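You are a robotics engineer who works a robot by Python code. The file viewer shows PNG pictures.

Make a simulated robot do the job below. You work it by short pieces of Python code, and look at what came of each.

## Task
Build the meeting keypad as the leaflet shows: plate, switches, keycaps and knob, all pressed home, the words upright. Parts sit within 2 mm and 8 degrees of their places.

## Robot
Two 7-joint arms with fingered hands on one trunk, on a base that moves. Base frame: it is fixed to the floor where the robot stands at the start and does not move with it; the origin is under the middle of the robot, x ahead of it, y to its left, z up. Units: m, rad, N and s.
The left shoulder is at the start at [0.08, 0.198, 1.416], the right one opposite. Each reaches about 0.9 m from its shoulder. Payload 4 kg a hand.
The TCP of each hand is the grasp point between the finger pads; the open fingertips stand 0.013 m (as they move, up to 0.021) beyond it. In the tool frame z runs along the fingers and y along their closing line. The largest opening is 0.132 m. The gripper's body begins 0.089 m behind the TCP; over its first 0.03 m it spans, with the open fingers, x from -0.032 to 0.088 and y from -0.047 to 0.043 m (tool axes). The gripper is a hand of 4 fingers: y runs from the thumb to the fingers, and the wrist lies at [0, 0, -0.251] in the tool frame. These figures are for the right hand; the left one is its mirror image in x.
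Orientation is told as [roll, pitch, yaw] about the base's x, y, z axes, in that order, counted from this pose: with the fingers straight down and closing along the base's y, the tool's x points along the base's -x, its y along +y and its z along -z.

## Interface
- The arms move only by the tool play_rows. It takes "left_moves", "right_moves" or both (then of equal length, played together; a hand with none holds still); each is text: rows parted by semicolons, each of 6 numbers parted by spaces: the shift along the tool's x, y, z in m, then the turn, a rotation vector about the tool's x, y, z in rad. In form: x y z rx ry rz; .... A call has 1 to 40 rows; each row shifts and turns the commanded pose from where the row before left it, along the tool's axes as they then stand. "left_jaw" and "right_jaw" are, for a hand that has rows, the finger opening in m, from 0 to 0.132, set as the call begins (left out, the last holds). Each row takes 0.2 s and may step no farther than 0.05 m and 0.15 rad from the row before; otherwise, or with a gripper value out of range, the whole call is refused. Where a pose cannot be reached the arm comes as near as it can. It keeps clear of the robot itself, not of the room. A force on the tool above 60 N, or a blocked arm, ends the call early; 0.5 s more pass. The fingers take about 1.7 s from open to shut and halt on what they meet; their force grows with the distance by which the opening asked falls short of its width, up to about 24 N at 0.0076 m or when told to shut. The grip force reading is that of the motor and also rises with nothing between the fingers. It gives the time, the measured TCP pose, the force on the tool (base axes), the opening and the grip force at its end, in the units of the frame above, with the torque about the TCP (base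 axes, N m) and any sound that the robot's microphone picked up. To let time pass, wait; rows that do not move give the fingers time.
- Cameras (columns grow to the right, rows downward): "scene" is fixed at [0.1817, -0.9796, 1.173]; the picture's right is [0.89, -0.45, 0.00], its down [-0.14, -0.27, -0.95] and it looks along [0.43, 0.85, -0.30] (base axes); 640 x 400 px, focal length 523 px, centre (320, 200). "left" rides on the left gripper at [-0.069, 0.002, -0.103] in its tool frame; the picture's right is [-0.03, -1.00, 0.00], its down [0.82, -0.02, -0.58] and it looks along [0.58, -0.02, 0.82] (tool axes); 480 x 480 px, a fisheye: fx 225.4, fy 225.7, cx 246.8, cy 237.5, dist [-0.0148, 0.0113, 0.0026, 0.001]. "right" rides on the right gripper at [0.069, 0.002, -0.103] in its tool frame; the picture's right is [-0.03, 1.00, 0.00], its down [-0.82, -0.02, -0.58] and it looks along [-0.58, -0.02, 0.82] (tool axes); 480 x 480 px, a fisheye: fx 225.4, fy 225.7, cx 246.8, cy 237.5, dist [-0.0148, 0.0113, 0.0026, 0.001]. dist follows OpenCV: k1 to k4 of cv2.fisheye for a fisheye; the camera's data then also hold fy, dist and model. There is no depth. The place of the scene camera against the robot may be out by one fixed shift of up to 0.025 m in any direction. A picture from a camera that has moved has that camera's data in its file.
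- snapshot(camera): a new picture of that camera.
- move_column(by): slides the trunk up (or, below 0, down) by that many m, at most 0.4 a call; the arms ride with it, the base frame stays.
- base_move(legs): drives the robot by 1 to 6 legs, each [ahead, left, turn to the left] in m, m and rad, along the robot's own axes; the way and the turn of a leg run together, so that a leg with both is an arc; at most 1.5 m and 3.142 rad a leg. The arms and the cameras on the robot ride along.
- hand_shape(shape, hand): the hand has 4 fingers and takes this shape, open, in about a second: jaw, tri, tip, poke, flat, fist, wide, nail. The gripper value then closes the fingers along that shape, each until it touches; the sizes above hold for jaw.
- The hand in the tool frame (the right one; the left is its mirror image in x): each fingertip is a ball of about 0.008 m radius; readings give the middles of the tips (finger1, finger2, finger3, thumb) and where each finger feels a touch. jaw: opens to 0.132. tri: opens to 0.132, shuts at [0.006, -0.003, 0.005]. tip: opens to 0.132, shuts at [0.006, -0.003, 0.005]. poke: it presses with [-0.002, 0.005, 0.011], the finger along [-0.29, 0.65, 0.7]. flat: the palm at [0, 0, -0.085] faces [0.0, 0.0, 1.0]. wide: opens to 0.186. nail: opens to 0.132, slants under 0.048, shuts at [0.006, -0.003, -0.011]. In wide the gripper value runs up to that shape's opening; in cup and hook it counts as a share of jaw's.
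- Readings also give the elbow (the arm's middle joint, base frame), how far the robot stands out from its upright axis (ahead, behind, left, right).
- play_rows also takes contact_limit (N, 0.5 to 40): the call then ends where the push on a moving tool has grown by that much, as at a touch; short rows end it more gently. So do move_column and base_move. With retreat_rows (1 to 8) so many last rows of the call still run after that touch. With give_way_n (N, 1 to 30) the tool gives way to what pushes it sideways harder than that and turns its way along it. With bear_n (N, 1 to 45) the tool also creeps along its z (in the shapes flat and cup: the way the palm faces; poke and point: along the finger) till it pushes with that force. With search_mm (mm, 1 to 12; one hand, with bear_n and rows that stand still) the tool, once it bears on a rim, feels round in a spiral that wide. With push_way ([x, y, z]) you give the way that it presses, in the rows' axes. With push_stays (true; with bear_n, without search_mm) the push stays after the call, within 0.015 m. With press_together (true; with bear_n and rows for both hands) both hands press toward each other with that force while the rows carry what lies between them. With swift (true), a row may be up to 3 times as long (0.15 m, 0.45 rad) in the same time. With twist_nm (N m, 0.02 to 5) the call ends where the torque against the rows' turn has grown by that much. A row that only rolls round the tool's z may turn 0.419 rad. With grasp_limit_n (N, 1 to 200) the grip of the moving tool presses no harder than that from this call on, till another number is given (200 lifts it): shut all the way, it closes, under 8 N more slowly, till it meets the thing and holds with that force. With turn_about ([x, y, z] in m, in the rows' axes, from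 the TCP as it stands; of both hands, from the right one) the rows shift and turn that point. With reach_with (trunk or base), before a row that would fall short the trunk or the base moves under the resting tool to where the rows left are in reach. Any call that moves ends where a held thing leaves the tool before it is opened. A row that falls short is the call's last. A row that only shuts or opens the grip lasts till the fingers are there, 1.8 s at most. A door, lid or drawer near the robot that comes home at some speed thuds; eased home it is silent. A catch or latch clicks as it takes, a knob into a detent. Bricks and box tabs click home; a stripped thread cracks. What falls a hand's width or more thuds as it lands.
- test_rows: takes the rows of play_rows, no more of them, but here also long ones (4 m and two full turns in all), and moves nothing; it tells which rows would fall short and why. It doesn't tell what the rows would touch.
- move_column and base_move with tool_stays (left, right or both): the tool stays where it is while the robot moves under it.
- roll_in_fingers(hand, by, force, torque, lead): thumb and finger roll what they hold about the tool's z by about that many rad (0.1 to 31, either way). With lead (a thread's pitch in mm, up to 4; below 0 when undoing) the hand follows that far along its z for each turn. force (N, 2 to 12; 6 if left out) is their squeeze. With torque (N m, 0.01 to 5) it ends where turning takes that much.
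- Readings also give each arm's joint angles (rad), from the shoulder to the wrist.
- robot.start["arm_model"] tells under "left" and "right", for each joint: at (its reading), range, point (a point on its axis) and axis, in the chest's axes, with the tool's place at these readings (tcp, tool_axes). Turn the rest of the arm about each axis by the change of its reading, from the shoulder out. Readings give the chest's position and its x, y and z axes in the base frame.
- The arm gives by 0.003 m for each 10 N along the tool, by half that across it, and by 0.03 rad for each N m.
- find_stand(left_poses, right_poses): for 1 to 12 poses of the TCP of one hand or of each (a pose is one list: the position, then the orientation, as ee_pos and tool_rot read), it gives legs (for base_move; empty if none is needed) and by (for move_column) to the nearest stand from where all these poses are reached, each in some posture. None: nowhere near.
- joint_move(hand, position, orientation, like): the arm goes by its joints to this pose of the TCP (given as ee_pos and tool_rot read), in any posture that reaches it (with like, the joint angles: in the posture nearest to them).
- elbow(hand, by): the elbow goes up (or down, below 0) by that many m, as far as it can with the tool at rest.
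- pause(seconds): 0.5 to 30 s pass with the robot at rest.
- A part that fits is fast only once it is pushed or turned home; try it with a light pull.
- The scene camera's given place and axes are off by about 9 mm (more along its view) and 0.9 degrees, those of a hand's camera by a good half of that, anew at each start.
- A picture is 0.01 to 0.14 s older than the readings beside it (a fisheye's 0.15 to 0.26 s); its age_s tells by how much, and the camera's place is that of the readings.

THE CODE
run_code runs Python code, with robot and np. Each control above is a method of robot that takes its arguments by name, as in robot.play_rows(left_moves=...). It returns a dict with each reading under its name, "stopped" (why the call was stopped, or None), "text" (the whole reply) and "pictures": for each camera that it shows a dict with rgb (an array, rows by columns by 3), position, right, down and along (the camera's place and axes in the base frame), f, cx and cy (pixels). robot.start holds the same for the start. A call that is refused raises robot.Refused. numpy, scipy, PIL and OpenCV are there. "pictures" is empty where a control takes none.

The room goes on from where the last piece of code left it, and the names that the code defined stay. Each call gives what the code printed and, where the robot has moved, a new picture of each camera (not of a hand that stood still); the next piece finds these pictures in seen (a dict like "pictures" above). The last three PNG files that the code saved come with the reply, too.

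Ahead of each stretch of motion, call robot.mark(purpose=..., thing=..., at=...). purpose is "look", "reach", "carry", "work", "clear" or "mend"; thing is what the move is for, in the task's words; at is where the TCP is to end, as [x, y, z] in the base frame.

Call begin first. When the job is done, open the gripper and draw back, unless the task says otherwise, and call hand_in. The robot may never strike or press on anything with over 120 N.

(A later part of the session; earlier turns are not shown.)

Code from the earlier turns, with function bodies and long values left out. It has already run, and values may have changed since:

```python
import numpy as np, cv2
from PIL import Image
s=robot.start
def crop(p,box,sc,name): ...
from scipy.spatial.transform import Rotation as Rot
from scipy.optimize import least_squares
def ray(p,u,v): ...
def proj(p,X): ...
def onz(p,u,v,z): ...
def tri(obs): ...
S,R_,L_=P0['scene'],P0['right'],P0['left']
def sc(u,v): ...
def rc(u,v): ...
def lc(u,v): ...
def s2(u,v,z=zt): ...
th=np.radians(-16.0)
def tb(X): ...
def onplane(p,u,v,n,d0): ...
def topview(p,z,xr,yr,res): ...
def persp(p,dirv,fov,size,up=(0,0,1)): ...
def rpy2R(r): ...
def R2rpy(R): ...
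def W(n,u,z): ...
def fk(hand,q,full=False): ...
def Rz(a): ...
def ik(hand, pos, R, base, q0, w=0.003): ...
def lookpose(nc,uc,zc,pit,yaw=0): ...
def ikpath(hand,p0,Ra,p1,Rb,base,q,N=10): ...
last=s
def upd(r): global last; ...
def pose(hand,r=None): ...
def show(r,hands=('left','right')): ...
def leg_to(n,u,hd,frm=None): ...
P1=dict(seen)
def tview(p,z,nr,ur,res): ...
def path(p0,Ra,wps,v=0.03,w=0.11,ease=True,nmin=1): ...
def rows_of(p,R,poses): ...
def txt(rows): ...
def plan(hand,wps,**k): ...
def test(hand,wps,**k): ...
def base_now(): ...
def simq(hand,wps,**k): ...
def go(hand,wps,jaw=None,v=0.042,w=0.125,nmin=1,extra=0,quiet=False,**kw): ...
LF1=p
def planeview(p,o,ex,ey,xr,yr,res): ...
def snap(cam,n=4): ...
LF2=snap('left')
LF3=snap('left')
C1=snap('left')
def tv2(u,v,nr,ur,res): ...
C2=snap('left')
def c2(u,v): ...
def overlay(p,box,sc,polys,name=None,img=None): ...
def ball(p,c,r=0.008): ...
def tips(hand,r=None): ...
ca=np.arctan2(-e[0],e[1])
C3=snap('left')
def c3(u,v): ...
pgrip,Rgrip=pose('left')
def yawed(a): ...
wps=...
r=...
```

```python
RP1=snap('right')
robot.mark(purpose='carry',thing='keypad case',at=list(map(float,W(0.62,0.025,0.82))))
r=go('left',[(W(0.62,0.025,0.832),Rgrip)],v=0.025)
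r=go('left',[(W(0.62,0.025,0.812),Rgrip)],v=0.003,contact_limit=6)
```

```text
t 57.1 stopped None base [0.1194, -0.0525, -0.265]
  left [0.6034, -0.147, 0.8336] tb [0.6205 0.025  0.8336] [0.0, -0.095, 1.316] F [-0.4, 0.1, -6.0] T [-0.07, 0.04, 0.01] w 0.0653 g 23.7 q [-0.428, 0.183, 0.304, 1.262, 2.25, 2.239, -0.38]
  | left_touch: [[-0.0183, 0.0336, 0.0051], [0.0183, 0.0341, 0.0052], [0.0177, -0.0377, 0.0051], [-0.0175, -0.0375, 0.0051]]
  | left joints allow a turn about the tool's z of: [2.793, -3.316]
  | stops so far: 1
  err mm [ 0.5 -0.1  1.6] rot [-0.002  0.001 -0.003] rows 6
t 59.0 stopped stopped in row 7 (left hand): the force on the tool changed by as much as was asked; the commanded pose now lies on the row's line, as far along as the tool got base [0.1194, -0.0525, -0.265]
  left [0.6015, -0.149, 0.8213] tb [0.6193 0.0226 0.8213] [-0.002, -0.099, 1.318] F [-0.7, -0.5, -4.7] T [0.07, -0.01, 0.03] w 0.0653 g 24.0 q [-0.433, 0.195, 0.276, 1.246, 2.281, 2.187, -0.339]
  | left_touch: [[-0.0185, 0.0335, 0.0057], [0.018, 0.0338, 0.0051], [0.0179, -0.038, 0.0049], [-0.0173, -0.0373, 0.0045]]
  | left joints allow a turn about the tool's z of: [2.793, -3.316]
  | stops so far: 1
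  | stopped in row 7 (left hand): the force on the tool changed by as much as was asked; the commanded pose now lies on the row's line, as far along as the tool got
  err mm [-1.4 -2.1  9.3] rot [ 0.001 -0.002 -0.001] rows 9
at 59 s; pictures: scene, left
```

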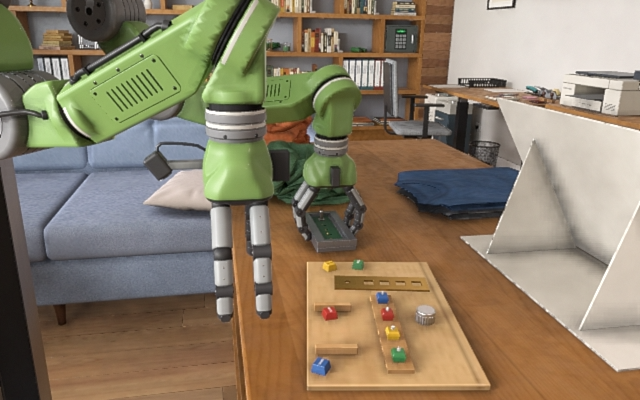

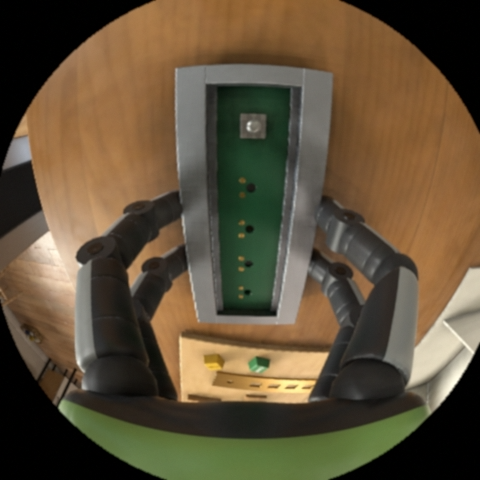

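```python
p,R=pose('left')
r=go('left',[(p+[0,0,-0.0012],R)],extra=1)
robot.mark(purpose='clear',thing='keypad case',at=list(map(float,W(0.53,0.21,0.97))))
r=upd(robot.play_rows(left_moves='0 0 0 0 0 0',left_jaw=0.10)); show(r,['left'])
p,R=pose('left')
r=go('left',[(p+[0,0,0.06],R),(W(0.53,0.21,0.97),rpy2R([0,0,th+np.pi/2+0.4]))],v=0.035)
crop(RP1,(185,215,355,335),7,'a.png')
```

```text
t 59.5 stopped None base [0.1194, -0.0526, -0.265]
  left [0.6013, -0.1488, 0.8212] tb [0.619  0.0227 0.8212] [-0.002, -0.099, 1.316] F [1.0, -0.6, -3.3] T [0.02, 0.02, 0.03] w 0.0654 g 23.9 q [-0.435, 0.194, 0.276, 1.246, 2.281, 2.185, -0.337]
  | left_touch: [[-0.0182, 0.0349, 0.0048], [0.0184, 0.0336, 0.0048], [0.0177, -0.0378, 0.0047], [-0.0179, -0.0377, 0.0054]]
  | left joints allow a turn about the tool's z of: [2.793, -3.316]
  | stops so far: 1
  err mm [-0.2  0.2  1.1] rot [ 0.    -0.    -0.002] rows 2
t 61.1 stopped None base [0.1193, -0.0525, -0.265]
  left [0.6026, -0.148, 0.82] tb [0.6201 0.0238 0.82  ] [-0.003, -0.097, 1.316] F [-0.7, 0.7, -0.1] T [-0.02, 0.0, 0.01] w 0.0992 g 0.0 q [-0.431, 0.192, 0.272, 1.246, 2.288, 2.176, -0.333]
  | left_mean force: [0.68, -0.62, 0.39]
  | right_mean force: [-0.08, 0.2, -0.18]
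  | left joints allow a turn about the tool's z of: [2.793, -3.316]
  | stops so far: 1
t 64.0 stopped None base [0.1194, -0.0525, -0.265]
  left [0.5661, 0.0578, 0.9712] tb [0.5282 0.2116 0.9712] [-0.001, -0.003, 1.692] F [0.2, 0.0, 0.1] T [-0.02, 0.0, 0.02] w 0.0992 g 0.1 q [0.077, -0.604, 1.239, 1.428, 1.84, 2.866, -0.991]
  | left joints allow a turn about the tool's z of: [2.269, -3.84]
  | stops so far: 1
  err mm [-1.3  2.   1.2] rot [ 0.003 -0.001  0.   ] rows 11
at 64 s; pictures: scene, left, a.png
```

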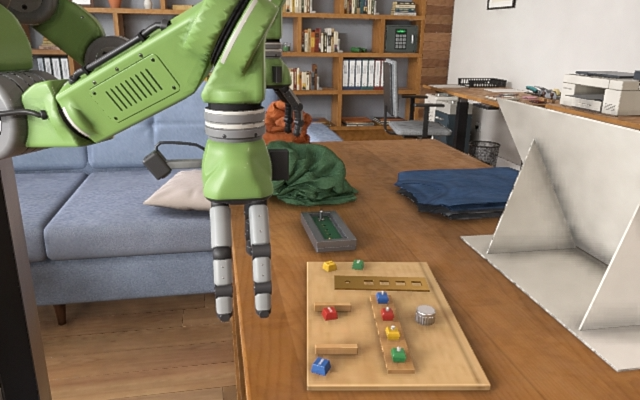

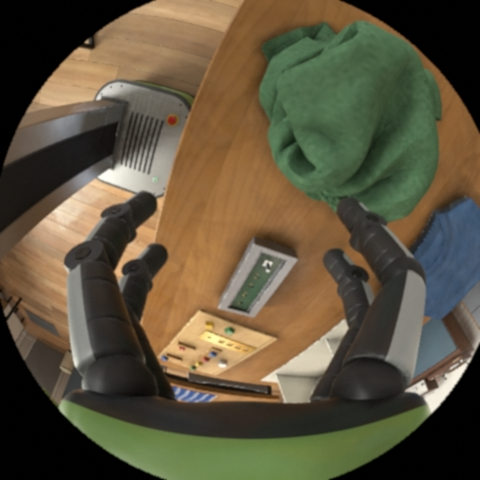

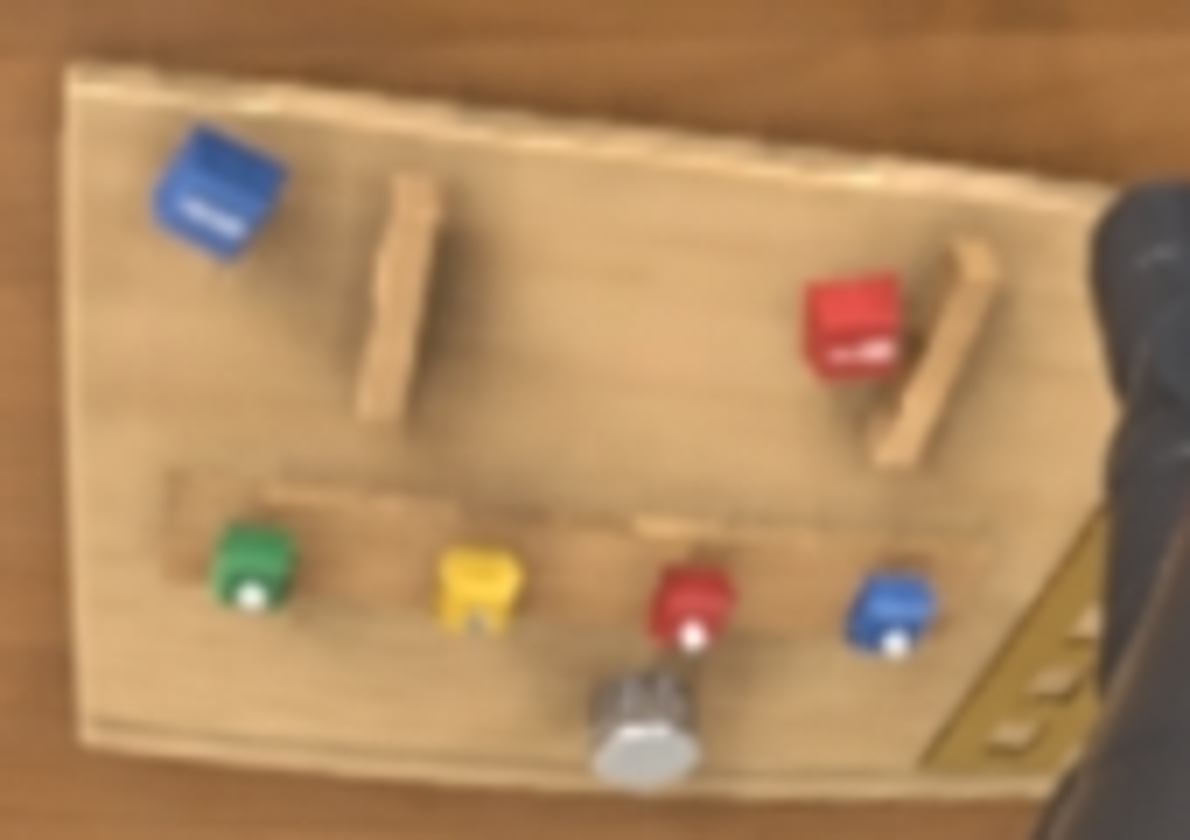

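```python
LP=snap('left')
NR,UR=(.49,.79),(-.47,-.06)
a=tview(R_,0.809,NR,UR,.0005); b=tview(RP1,0.809,NR,UR,.0005); c=tview(L_,0.809,NR,UR,.0005); d=tview(S,0.809,NR,UR,.0005)
Image.fromarray(np.vstack([np.hstack([a,b]),np.hstack([c,d])])).save('a.png'); print(a.shape)
```

```text
(601, 820, 3)
at 64 s; pictures: a.png
```

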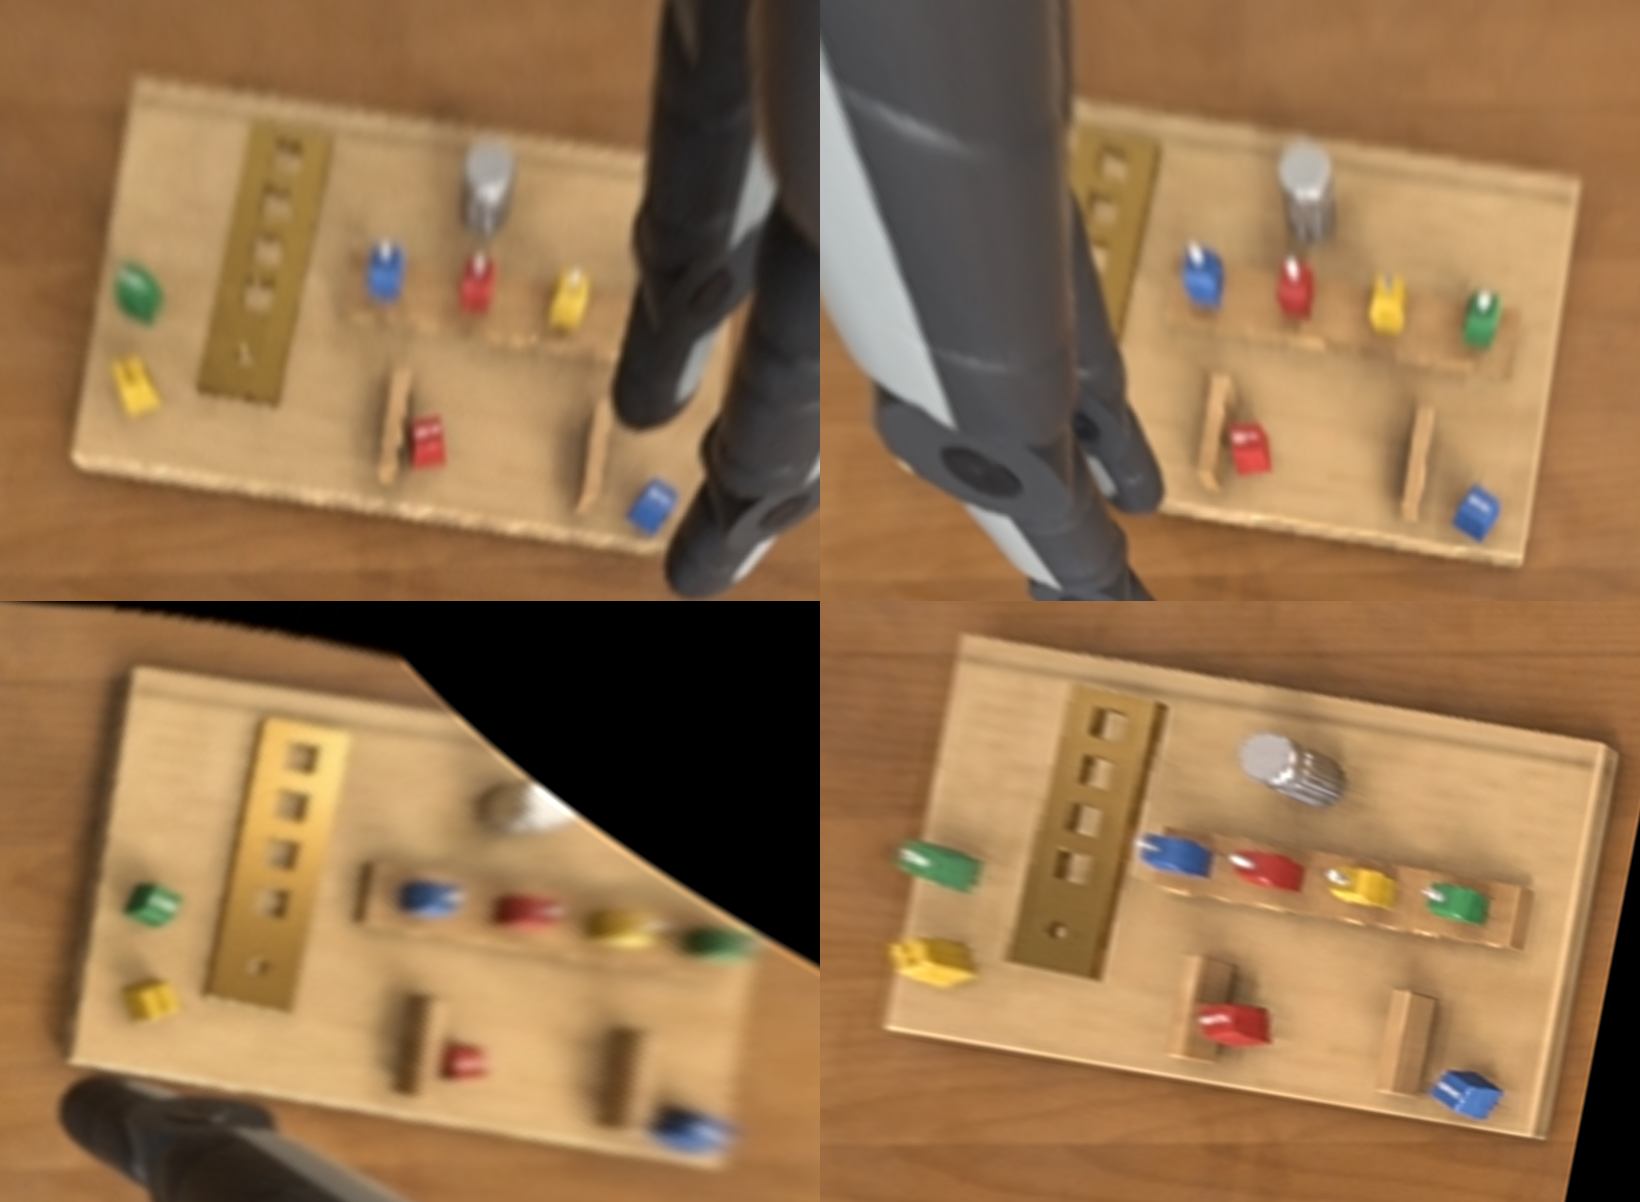

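```python
robot.mark(purpose='reach',thing='plate',at=list(map(float,W(0.657,-0.194,0.812))))
r=upd(robot.hand_shape(shape='nail',hand='right')); show(r,['right']); print(r['right_fingertips'])
def Ry(a): return rpy2R([0,0,th+a])
r=go('right',[(W(0.657,-0.194,0.868),Ry(np.radians(-11)))],jaw=0.048,v=0.035); print(r['right_fingertips'])
RV=[R_,RP1]
def rsnap():
    p=snap('right'); p['tcp'],p['R']=pose('right'); p['tips']=np.array(last['right_fingertips']); RV.append(p); return p
A1=rsnap(); crop(A1,(0,0,480,480),3,'a.png')
crop(snap('scene'),(280,140,480,340),5,'b.png')
```

```text
t 64.9 stopped None base [0.1194, -0.0525, -0.265]
  right [0.3342, -0.4602, 0.9191] tb [ 0.4481 -0.3503  0.9191] [0.002, 0.001, -0.266] F [0.1, -0.6, 0.0] T [0.01, 0.01, -0.01] w 0.1321 g 0.1 q [0.546, -0.627, 0.881, 1.761, 1.988, 2.707, -0.129]
  | stops so far: 1
[[0.0182, 0.0739, 0.0054], [-0.0178, 0.0741, 0.0057], [-0.0178, -0.074, 0.0039], [0.018, -0.0739, 0.005]]
t 67.9 stopped None base [0.1194, -0.0525, -0.265]
  right [0.5784, -0.3659, 0.868] tb [ 0.6568 -0.1923  0.868 ] [-0.002, 0.0, -0.468] F [0.1, -0.1, 0.4] T [0.0, -0.03, -0.02] w 0.0478 g 0.0 q [-0.033, 0.131, 0.389, 1.326, 2.274, 2.339, 0.939]
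  | right joints allow a turn about the tool's z of: [2.094, -4.189]
  | stops so far: 1
  err mm [0.3 1.7 0. ] rot [-0.002  0.001  0.003] rows 10
[[0.0179, 0.0326, -0.0105], [-0.0182, 0.0326, -0.0113], [-0.0179, -0.0317, -0.0108], [0.0174, -0.0319, -0.0099]]
at 68 s; pictures: scene, right, a.png, b.png
```

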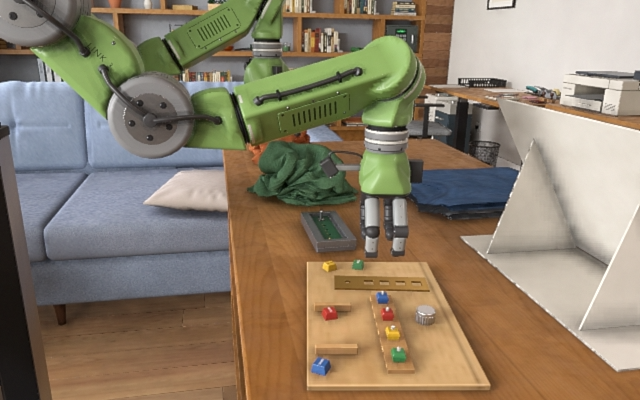

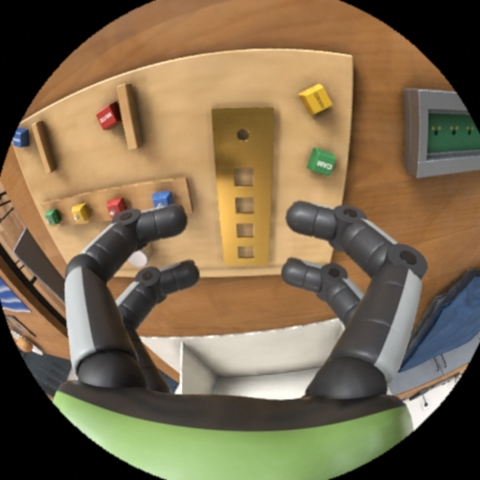

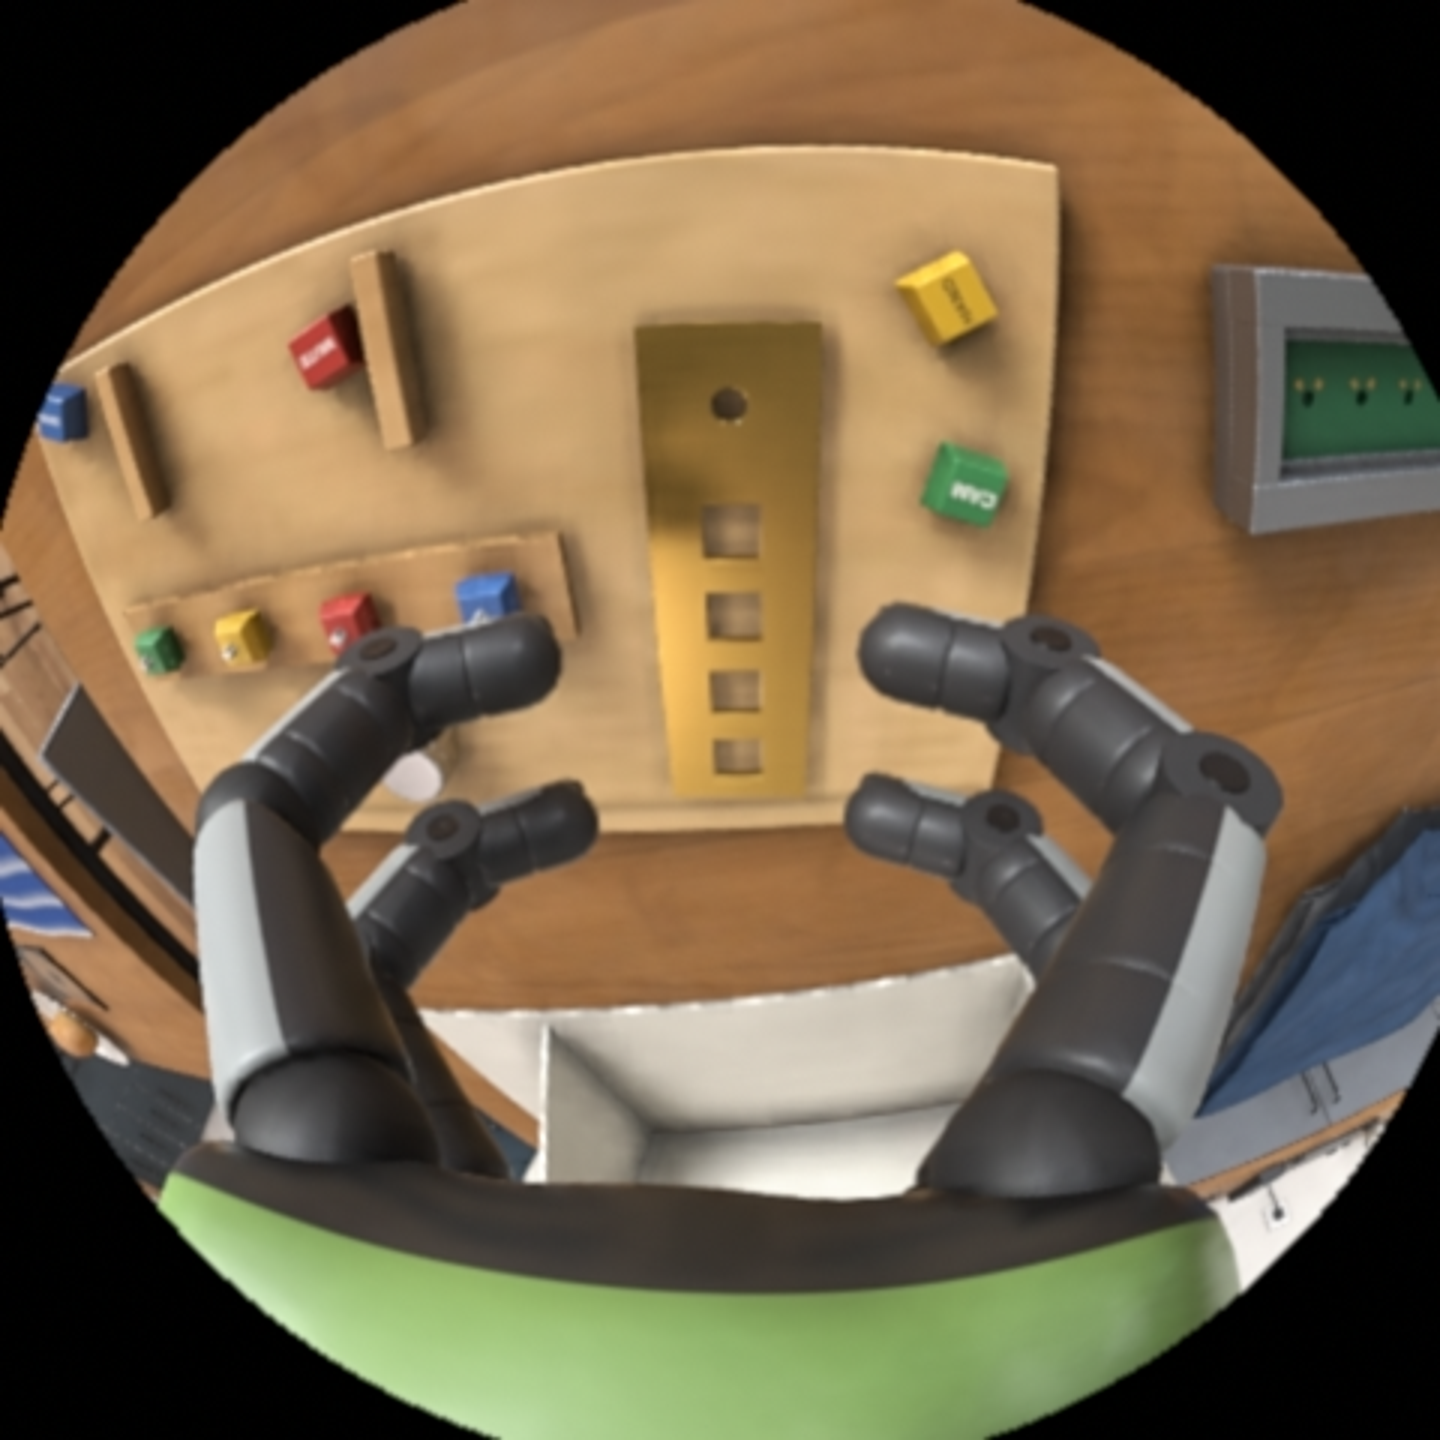

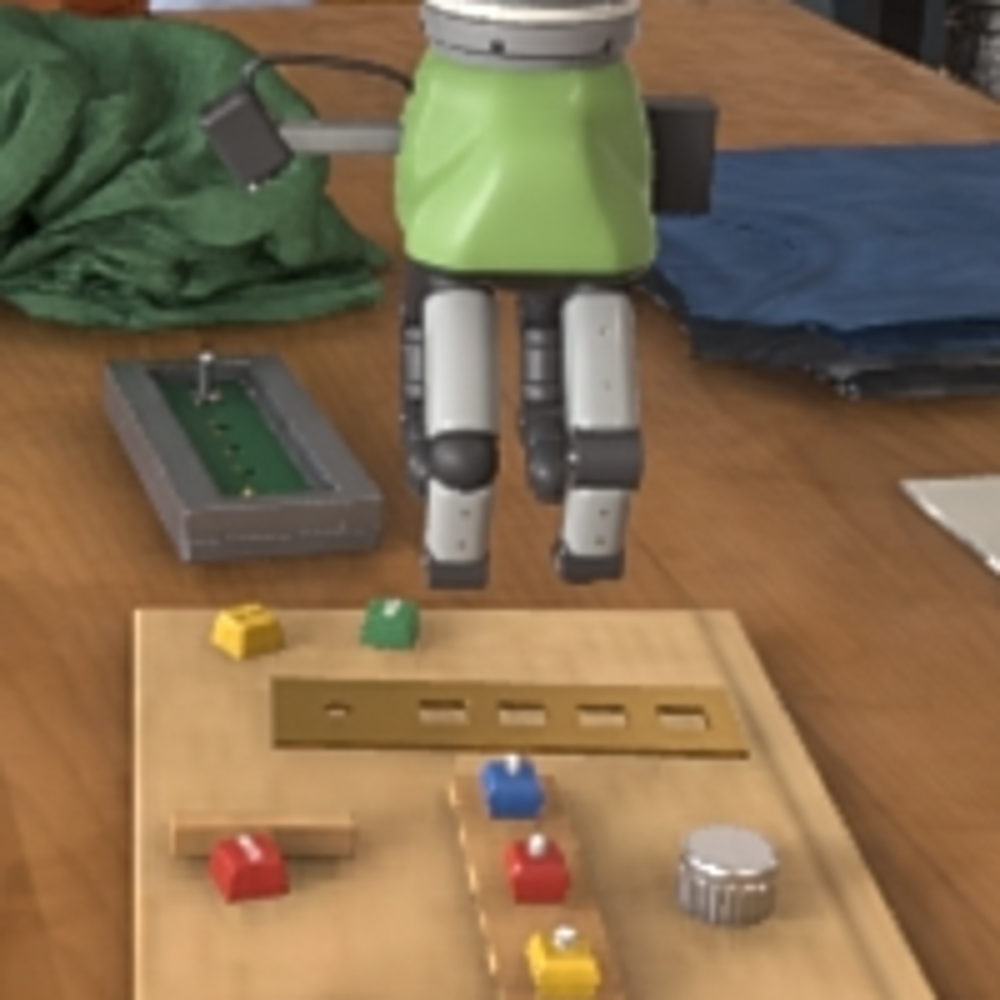

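```python
def a1(u,v): return (A1,u/3-.5,v/3-.5)
def px_of(p,u,v,NR,UR,res,z): return (p,*proj(p,W(NR[1]-v*res,UR[1]-u*res,z)))
for nm,o in dict(trayc=[a1(1056,167),px_of(R_,76,458,NR,UR,.0005,.809)],p1=[a1(820,323),px_of(R_,199,389,NR,UR,.0005,.809)],p2=[a1(636,326),px_of(R_,279,403,NR,UR,.0005,.809)],
   p3=[a1(675,797),px_of(R_,333,132,NR,UR,.0005,.809),px_of(RP1,1160-820,143,NR,UR,.0005,.809)]).items():
    X,e=tri(o); print(nm,tb(X),e)
Image.fromarray(tview(A1,0.809,(.56,.75),(-.30,-.10),.00016)).save('a.png')
overlay(A1,(70,170,420,320),4,[ball(A1,c) for c in tips('right')],'b.png');
```

```text
trayc [ 0.5642 -0.0956  0.8053] [array([-0.4,  0.1]), array([0.1, 0.1])]
p1 [ 0.5983 -0.1595  0.8063] [array([ 1.2, -0.5]), array([-0.5, -0. ])]
p2 [ 0.5895 -0.2006  0.8086] [array([ 1.5, -1. ]), array([-0.7,  0.1])]
p3 [ 0.7282 -0.2276  0.8059] [array([ 1.6, -2.6]), array([-0.6, -0.2]), array([-0.2,  1.3])]
at 68 s; pictures: a.png, b.png
```

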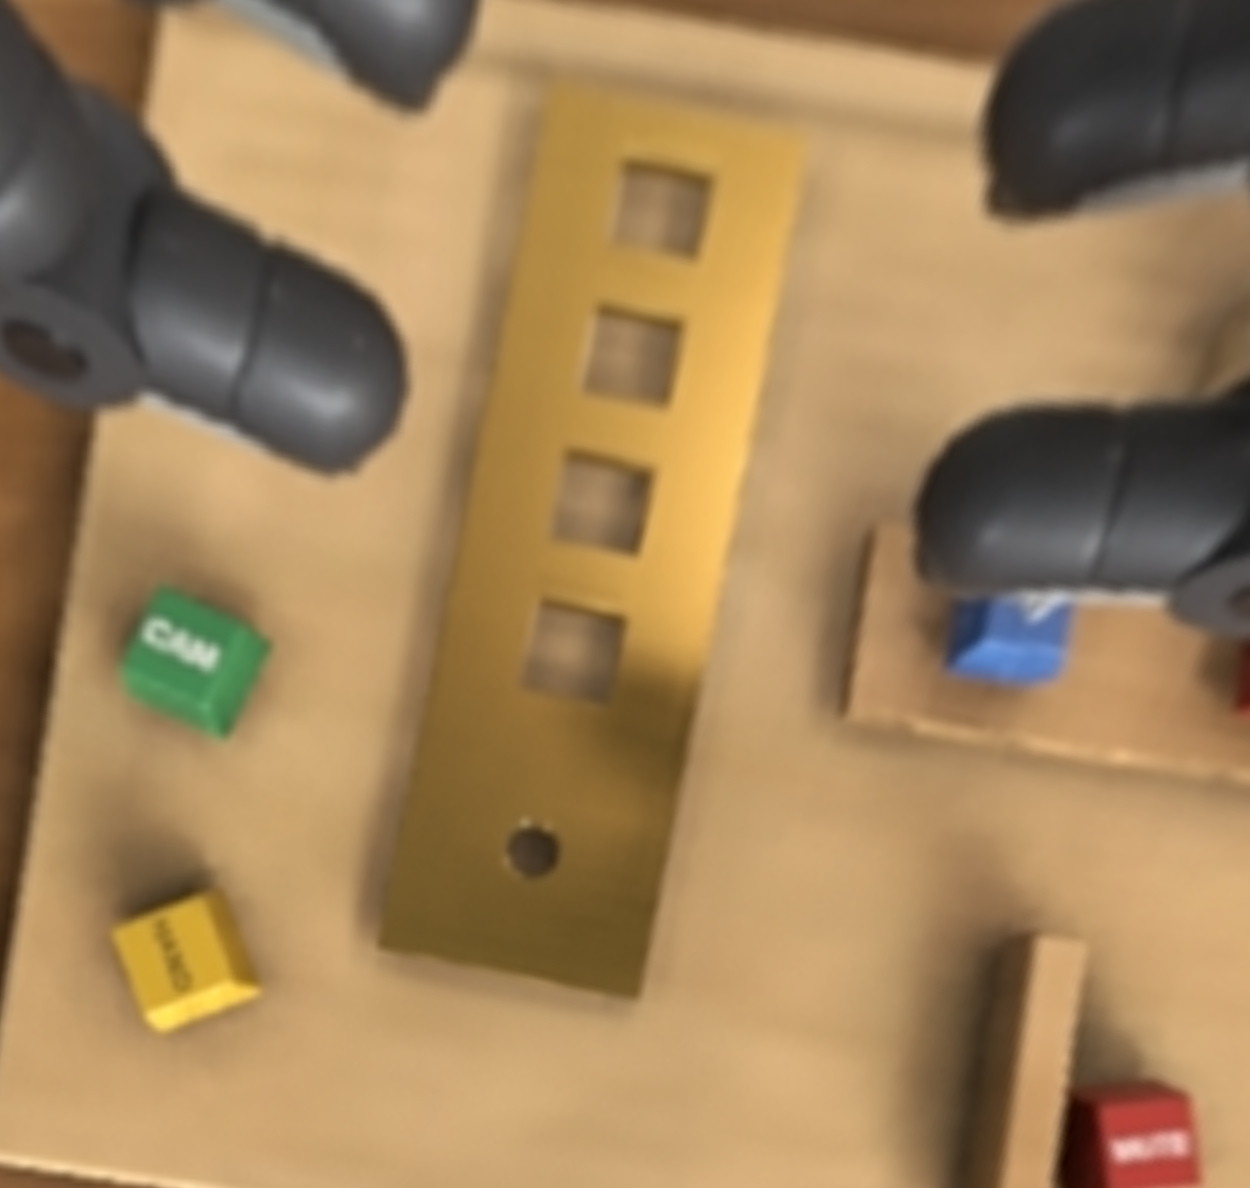

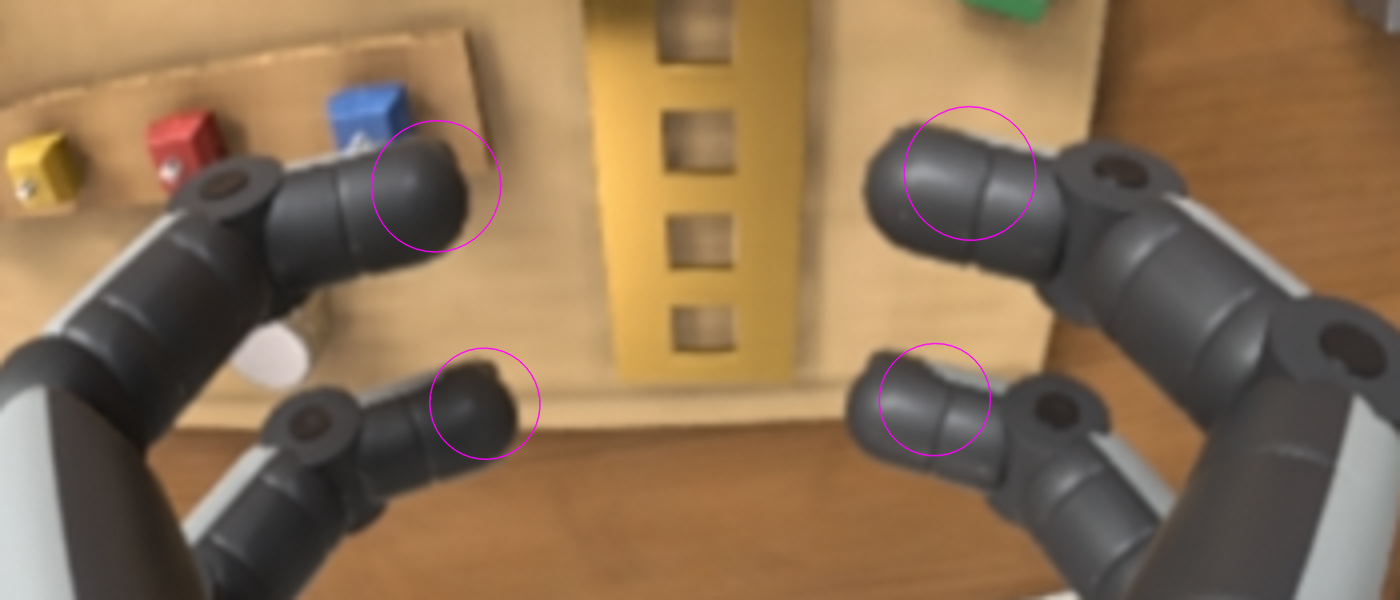

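```python
r=robot.snapshot(camera='right'); print(r.keys()); print(r['text'])
p=r['pictures']['right']; P,R=pose('right')
print('cam in tool',R.T@(p['position']-P),R.T@p['right'],R.T@p['down'],R.T@p['along'])
for v in (R_,):
    P,R=pose('right',s); print('cam in tool',R.T@(v['position']-P),R.T@v['right'],R.T@v['down'],R.T@v['along'])
crop(A1,(130,180,350,300),6,'a.png')
crop(RP1,(70,180,420,300),4,'b.png')
```

```text
dict_keys(['stopped', 'text', 'taken', 'pictures'])
taken
cam in tool [ 0.0693  0.0026 -0.1024] [-0.0244  0.9997 -0.0001] [-0.8157 -0.02   -0.5781] [-0.5779 -0.014   0.816 ]
cam in tool [ 0.0692  0.0038 -0.1048] [-0.027   0.9997  0.0005] [-0.817  -0.0217 -0.5762] [-0.576  -0.016   0.8173]
at 68 s; pictures: a.png, b.png
```

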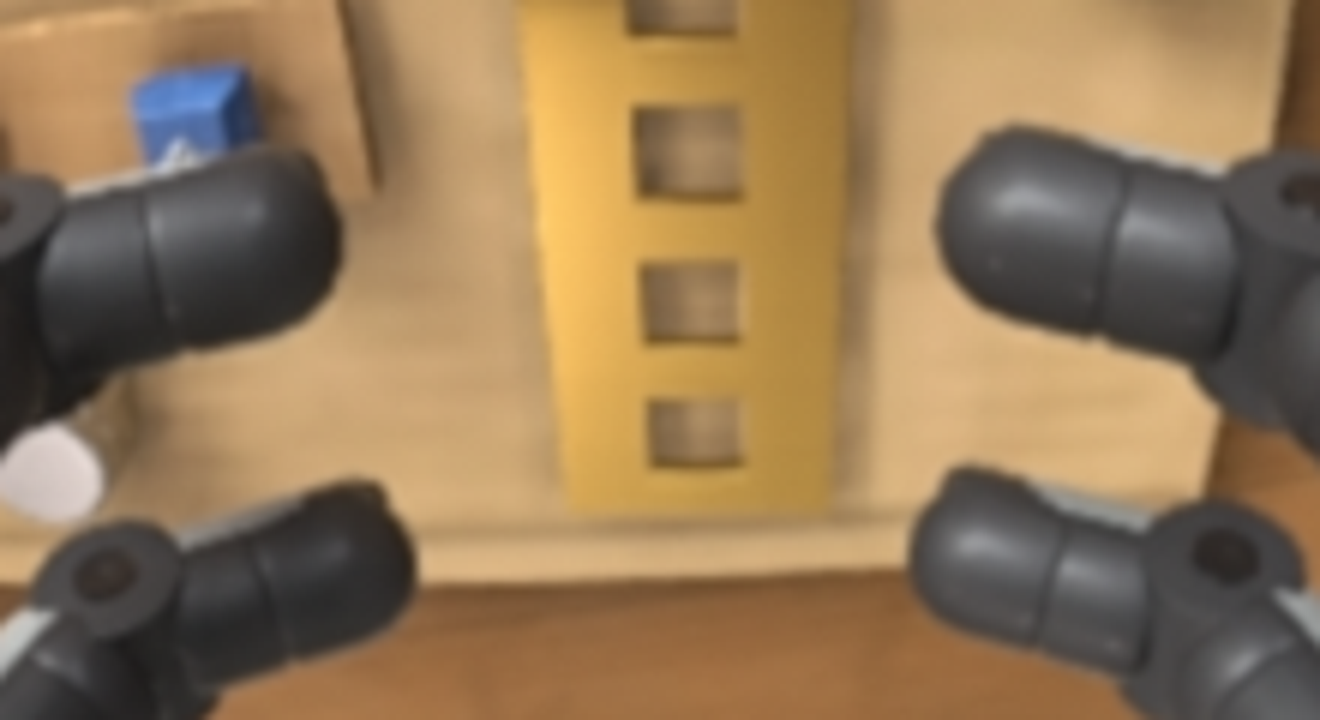

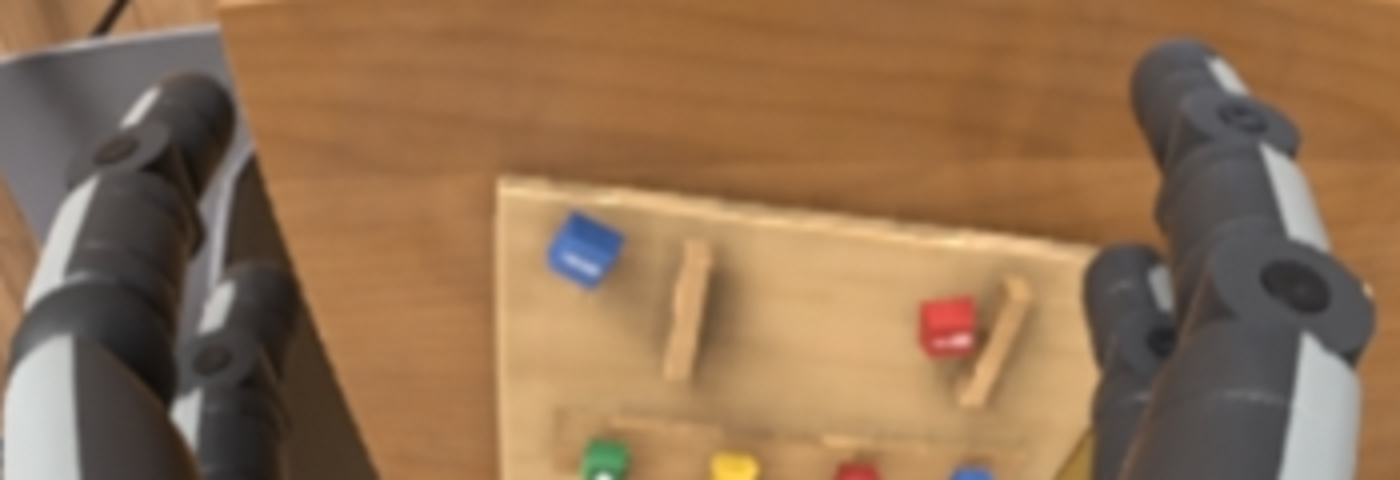

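```python
D=[(C2,[1.0911,0.4052,0.8837],[-0.001,-0.09,1.328]),(C3,[1.0993,0.4063,0.8207],[-0.001,-0.097,1.319]),(LF1,[1.0025,-0.531,1.0783],[0.002,-0.66,-0.283]),(LF2,[0.9741,-0.477,1.0052],[-0.005,-0.352,-0.279]),(LF3,[0.9449,-0.3947,1.1012],[0.001,-0.175,-0.276]),(C1,[1.1475,0.3065,1.0996],[0.004,-0.176,-0.287]),(LP,[0.5661,0.0578,0.9712],[-0.001,-0.003,1.692]),(L_,s['left_ee_pos'],s['left_tool_rot'])]
for v,P,e in D:
    R=rpy2R(e); print(R.T@(v['position']-np.array(P)),R.T@v['right'],R.T@v['along'])
print()
for v,P,e in [(RP1,[0.3344,-0.4598,0.9187],[0.002,0.001,-0.266]),(P1['right'],[-0.4061,-0.3406,0.9776],[0.004,0.001,-1.889]),(A1,last['right_ee_pos'],last['right_tool_rot'])]:
    R=rpy2R(e); print(R.T@(v['position']-np.array(P)),R.T@v['right'],R.T@v['along'])
for i in range(3):
    p=robot.snapshot(camera='right')['pictures']['right']; print(p['position'],p['along'],p['age_s'])
print(seen['right']['position'],seen['right']['along']); print(last['pictures'].keys())
print(LP['position'],LP['along'],robot.snapshot(camera='left')['pictures']['left']['position'])
print(np.cross(A1['right'],A1['down'])-A1['along'])
```

```text
[-0.0694  0.0021 -0.1036] [-0.0249 -0.9997 -0.0011] [ 0.577  -0.0153  0.8166]
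[-0.0691  0.0013 -0.1037] [-0.0234 -0.9997  0.0002] [ 0.5768 -0.0133  0.8168]
[-0.0689  0.0031 -0.104 ] [-0.0266 -0.9996  0.0021] [ 0.5758 -0.0137  0.8174]
[-0.0691  0.0025 -0.1013] [-0.025  -0.9996  0.001 ] [ 0.577  -0.0135  0.8166]
[-0.0695  0.0026 -0.1029] [-0.0252 -0.9996  0.0004] [ 0.5776 -0.0142  0.8163]
[-0.0695  0.0022 -0.1046] [-0.0256 -0.9997 -0.0013] [ 0.5801 -0.0159  0.8144]
[-0.0697  0.0021 -0.1038] [-0.0271 -0.9996 -0.0012] [ 0.5778 -0.0167  0.816 ]
[-0.0698  0.0018 -0.1035] [-0.0255 -0.9997 -0.0018] [ 0.5759 -0.0162  0.8174]

[ 0.0712  0.0013 -0.1029] [-0.025   0.9996  0.0012] [-0.5765 -0.0153  0.8169]
[ 0.07    0.0032 -0.1044] [-0.0281  0.9997  0.0006] [-0.5767 -0.0166  0.8168]
[ 0.0693  0.0026 -0.1024] [-0.0244  0.9997 -0.0001] [-0.5779 -0.014   0.816 ]
[ 0.5178 -0.3321  0.9704] [ 0.5087 -0.2746 -0.816 ] 0.23
[ 0.5178 -0.3321  0.9704] [ 0.5087 -0.2746 -0.816 ] 0.23
[ 0.5178 -0.3321  0.9704] [ 0.5087 -0.2746 -0.816 ] 0.23
[ 0.5178 -0.3321  0.9704] [ 0.5087 -0.2746 -0.816 ]
dict_keys([])
[0.5555 0.1264 1.0752] [ 0.0869 -0.569  -0.8177] [0.5559 0.1264 1.0754]
[-0.     -0.0001  0.    ]
at 68 s; pictures: none, as the robot has not moved
```

```python
Rp=Ry(np.radians(-11.0))
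r=go('right',[(W(0.663,-0.191,0.815),Rp)],v=0.022)
A2=rsnap()
print(last['left_ee_pos'],last['left_tool_rot'],robot.snapshot(camera='left')['pictures']['left']['position'])
crop(A2,(60,40,420,340),4,'a.png')
```

```text
t 69.0 stopped None base [0.1194, -0.0525, -0.265]
  right [0.5822, -0.3685, 0.815] tb [ 0.6612 -0.1937  0.815 ] [-0.003, 0.0, -0.475] F [-0.6, 0.8, -0.4] T [0.0, 0.03, 0.01] w 0.0478 g 0.0 q [-0.031, 0.195, 0.246, 1.274, 2.409, 2.122, 1.082]
  | right joints allow a turn about the tool's z of: [1.92, -4.189]
  | stops so far: 1
  err mm [-2.5 -2.2  0. ] rot [-0.003  0.001 -0.004] rows 4
[0.5665, 0.0578, 0.9714] [-0.001, -0.003, 1.692] [0.5558 0.1264 1.0754]
at 69 s; pictures: scene, right, a.png
```

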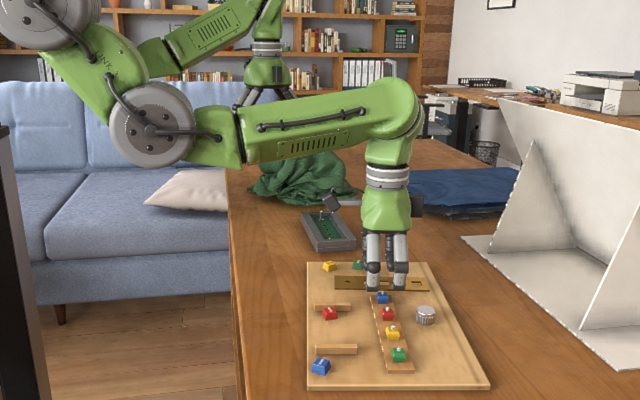

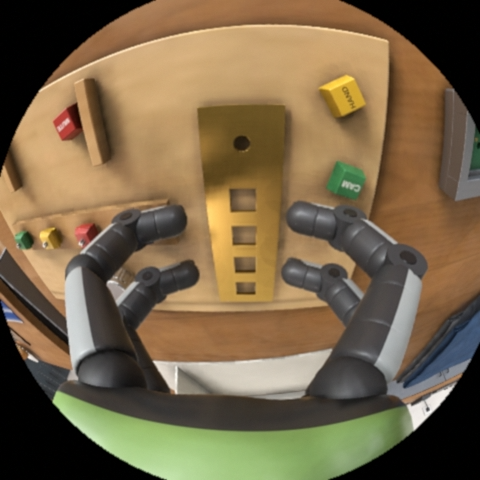

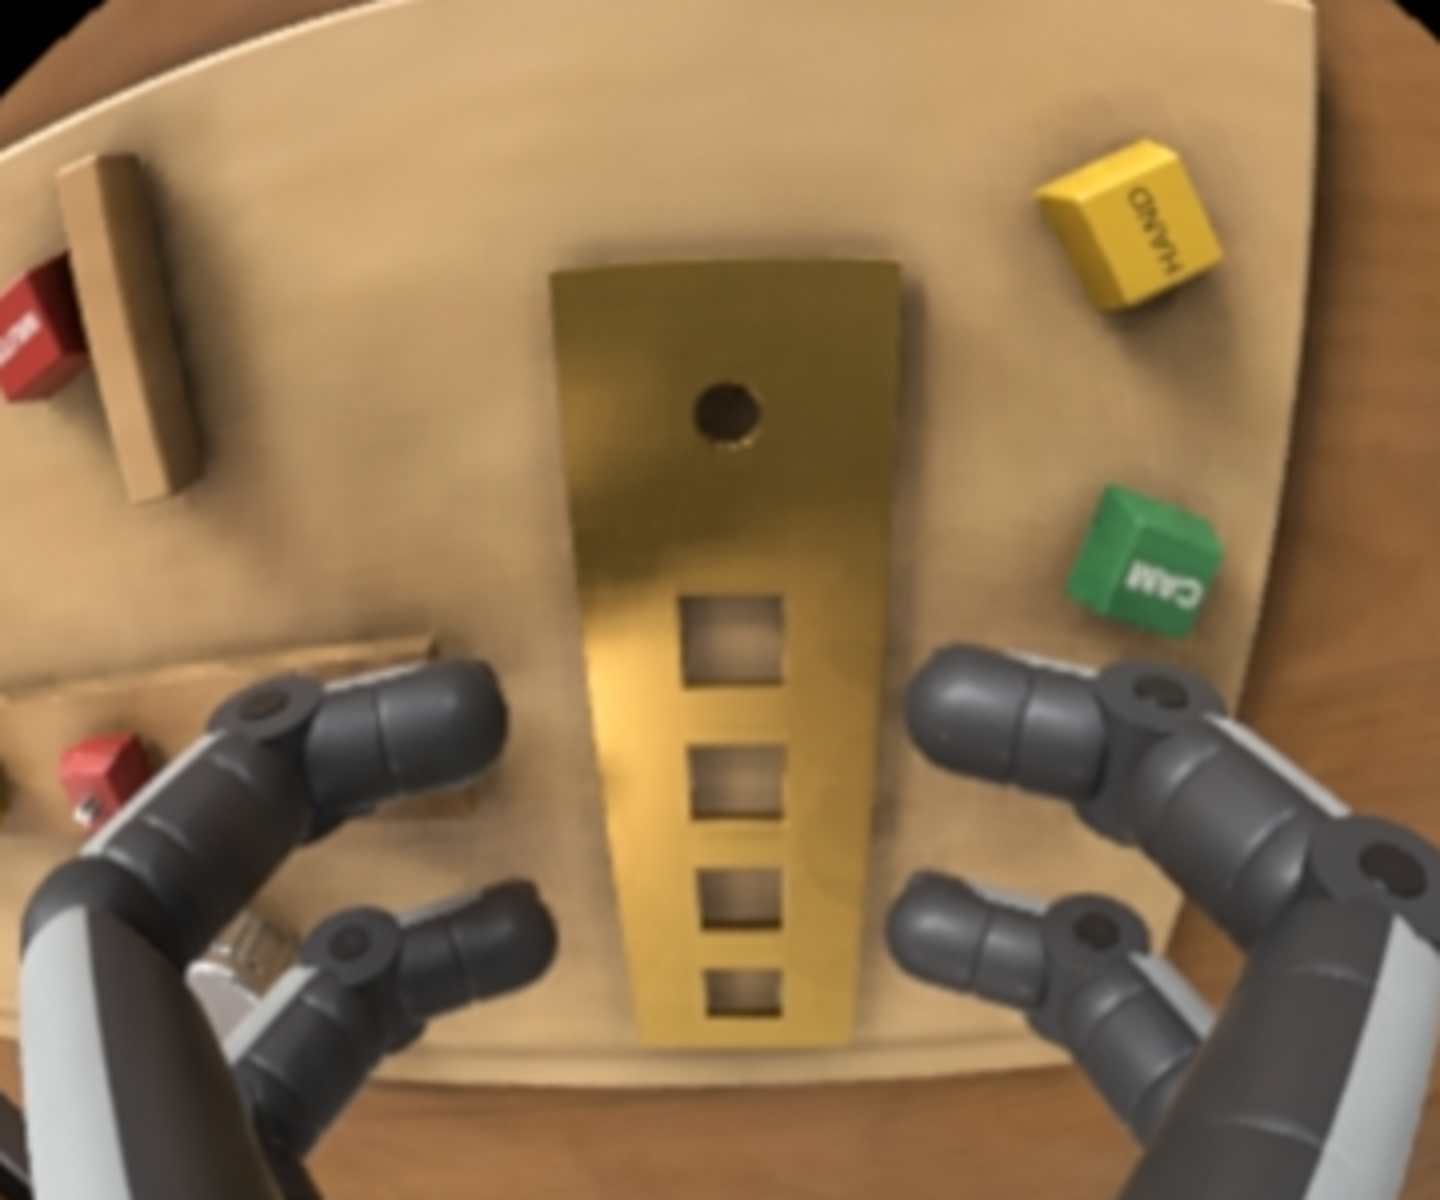

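```python
# nominal mount of the right camera in the tool frame
MR=np.array([[-0.0260,0.9997,0.0004],[-0.8163,-0.0210,-0.5772],[-0.5770,-0.0153,0.8166]]).T
U_,_,Vt=np.linalg.svd(MR); MR=U_@Vt; MP=np.array([0.0696,0.0024,-0.1033])
cal=np.zeros(6)   # shift (tool axes), turn (tool axes)
def toolcam(p,c=None):
    """the picture with its camera given in the tool frame"""
    c=cal if c is None else c; Rm=Rot.from_rotvec(c[3:]).as_matrix()@MR; q=dict(p)
    q['position']=MP+c[:3]; q['right'],q['down'],q['along']=Rm.T; return q
def toolpose(p):
    Rc=np.array([p['right'],p['down'],p['along']]).T; U_,_,Vt=np.linalg.svd(Rc); R=U_@Vt@MR.T; return p['position']-R@MP,R
def wcam(p,c=None,pr=None):
    P,R=pr or toolpose(p); t=toolcam(p,c); q=dict(p); q['position']=P+R@t['position']
    for k in ('right','down','along'): q[k]=R@t[k]
    return q
from scipy.ndimage import map_coordinates
def samp(img,uv):
    return np.stack([map_coordinates(img[...,k],[uv[...,1],uv[...,0]],order=3,mode='nearest') for k in range(3)],-1)
def edgepts(p,uv,nrm,rng=3.0,wt=None,sign=0,thr=4):
    """sub-pixel edge along normals; returns points and strengths"""
    img=p['rgb'].astype(float); t=np.arange(-rng-.5,rng+.51,.125)
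    I=samp(img,uv[:,None,:]+t[None,:,None]*nrm[:,None,:]); d=I[:,8:]-I[:,:-8]; tc=t[4:-4]
    g=np.linalg.norm(d,axis=-1) if wt is None else (np.abs(d@wt) if sign==0 else sign*(d@wt))
    k=g.argmax(1); out=[];st=[]
    for i,j in enumerate(k):
        ok=0<j<len(tc)-1 and g[i,j]>thr; a,b=max(j-6,0),min(j+7,len(tc)); w=np.clip(g[i,a:b]-0.7*g[i,j],0,None)+1e-9
        out.append(uv[i]+nrm[i]*(w@tc[a:b]/w.sum())); st.append(g[i,j] if ok else 0)
    return np.array(out),np.array(st)
# fingertip balls: fit circles to their inner ends
def fitball(p,c0,r0,a0,a1):
    c=np.array(c0,float); r=r0
    for it in range(3):
        t=np.radians(np.linspace(a0,a1,25)); n=np.stack([np.cos(t),np.sin(t)],1)
        e,st=edgepts(p,c+r*n,n,2.5,wt=np.array([1,0.3,-0.3]),sign=1); e=e[st>0]
        f=least_squares(lambda x:np.linalg.norm(e-x[:2],axis=1)-x[2],[*c,r],loss='soft_l1',f_scale=.2); c,r=f.x[:2],f.x[2]
    return c,r
B=[fitball(A2,(170.3,219.5),16,-30,80),fitball(A2,(302,217.5),16,100,210),fitball(A2,(185.3,273.3),13,-30,80),fitball(A2,(295,271.2),13,100,210)]
print(B)
tp=np.array([[.018,-.032,-.0106],[.018,.032,-.0106],[-.018,-.032,-.0106],[-.018,.032,-.0106]])
def f(x):
    t=toolcam(A2,x[:6]); T=tp+np.array([[0,-1,0],[0,1,0]]*2)*x[6]+[0,0,x[7]]
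    return np.r_[(proj(t,T)-np.array([b[0] for b in B])).ravel()/.4,x[:3]/.003,x[3:6]/.006,x[6:]/.001]
o=least_squares(f,np.zeros(8)); print(o.x,o.fun.round(1)); cal=o.x[:6].copy()
def a2(u,v): return (60+u/4-.5,40+v/4-.5)
o1=[(820,323),(636,326),(675,797),(803,795)]; o2=[(901,261),(552,273),(643,1044),(850,1042)]
for a,b in zip(o1,o2):
    X,e=tri([(wcam(A1),a[0]/3-.5,a[1]/3-.5),(wcam(A2),*a2(*b))]); print(tb(X),e)
for zt_ in (0.006,0.010):
    pts=np.array([onz(toolcam(A2),*a2(*b),zt_) for b in o2]); print(pts,pts.mean(0))
print(toolpose(A1)[0],toolpose(A2)[0])
```

```text
[(array([171.7425, 219.8884]), np.float64(14.99805411946081)), (array([302.1848, 216.8505]), np.float64(16.567094126813462)), (array([186.1562, 274.4207]), np.float64(12.78832284956164)), (array([294.2511, 272.1261]), np.float64(13.480581907998253))]
[ 0.0007  0.0038  0.0025 -0.0027 -0.0004  0.0002 -0.001  -0.0003] [ 0.8  0.6 -0.3 -0.5 -1.  -0.6  0.6  0.5  0.2  1.3  0.8 -0.4 -0.1  0.
 -1.  -0.3]
[ 0.6005 -0.1539  0.7826] [array([0.2, 0.7]), array([-0.2, -1. ])]
[ 0.5909 -0.1986  0.8006] [array([-0.1,  1.2]), array([ 0.2, -1.7])]
[ 0.7388 -0.2297  0.7942] [array([-0.9, -0.2]), array([1.1, 0.2])]
[ 0.7479 -0.186   0.794 ] [array([-0.8,  0.1]), array([ 1. , -0.1])]
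[[ 0.0677  0.0235  0.006 ]
 [ 0.0677 -0.0161  0.006 ]
 [-0.0626 -0.017   0.006 ]
 [-0.0631  0.0219  0.006 ]] [0.0024 0.0031 0.006 ]
[[ 0.0676  0.0242  0.01  ]
 [ 0.0676 -0.0169  0.01  ]
 [-0.0676 -0.0179  0.01  ]
 [-0.0681  0.0224  0.01  ]] [-0.0001  0.0029  0.01  ]
[ 0.5789 -0.3657  0.8672] [ 0.5823 -0.3691  0.8161]
at 69 s; pictures: none, as the robot has not moved
```

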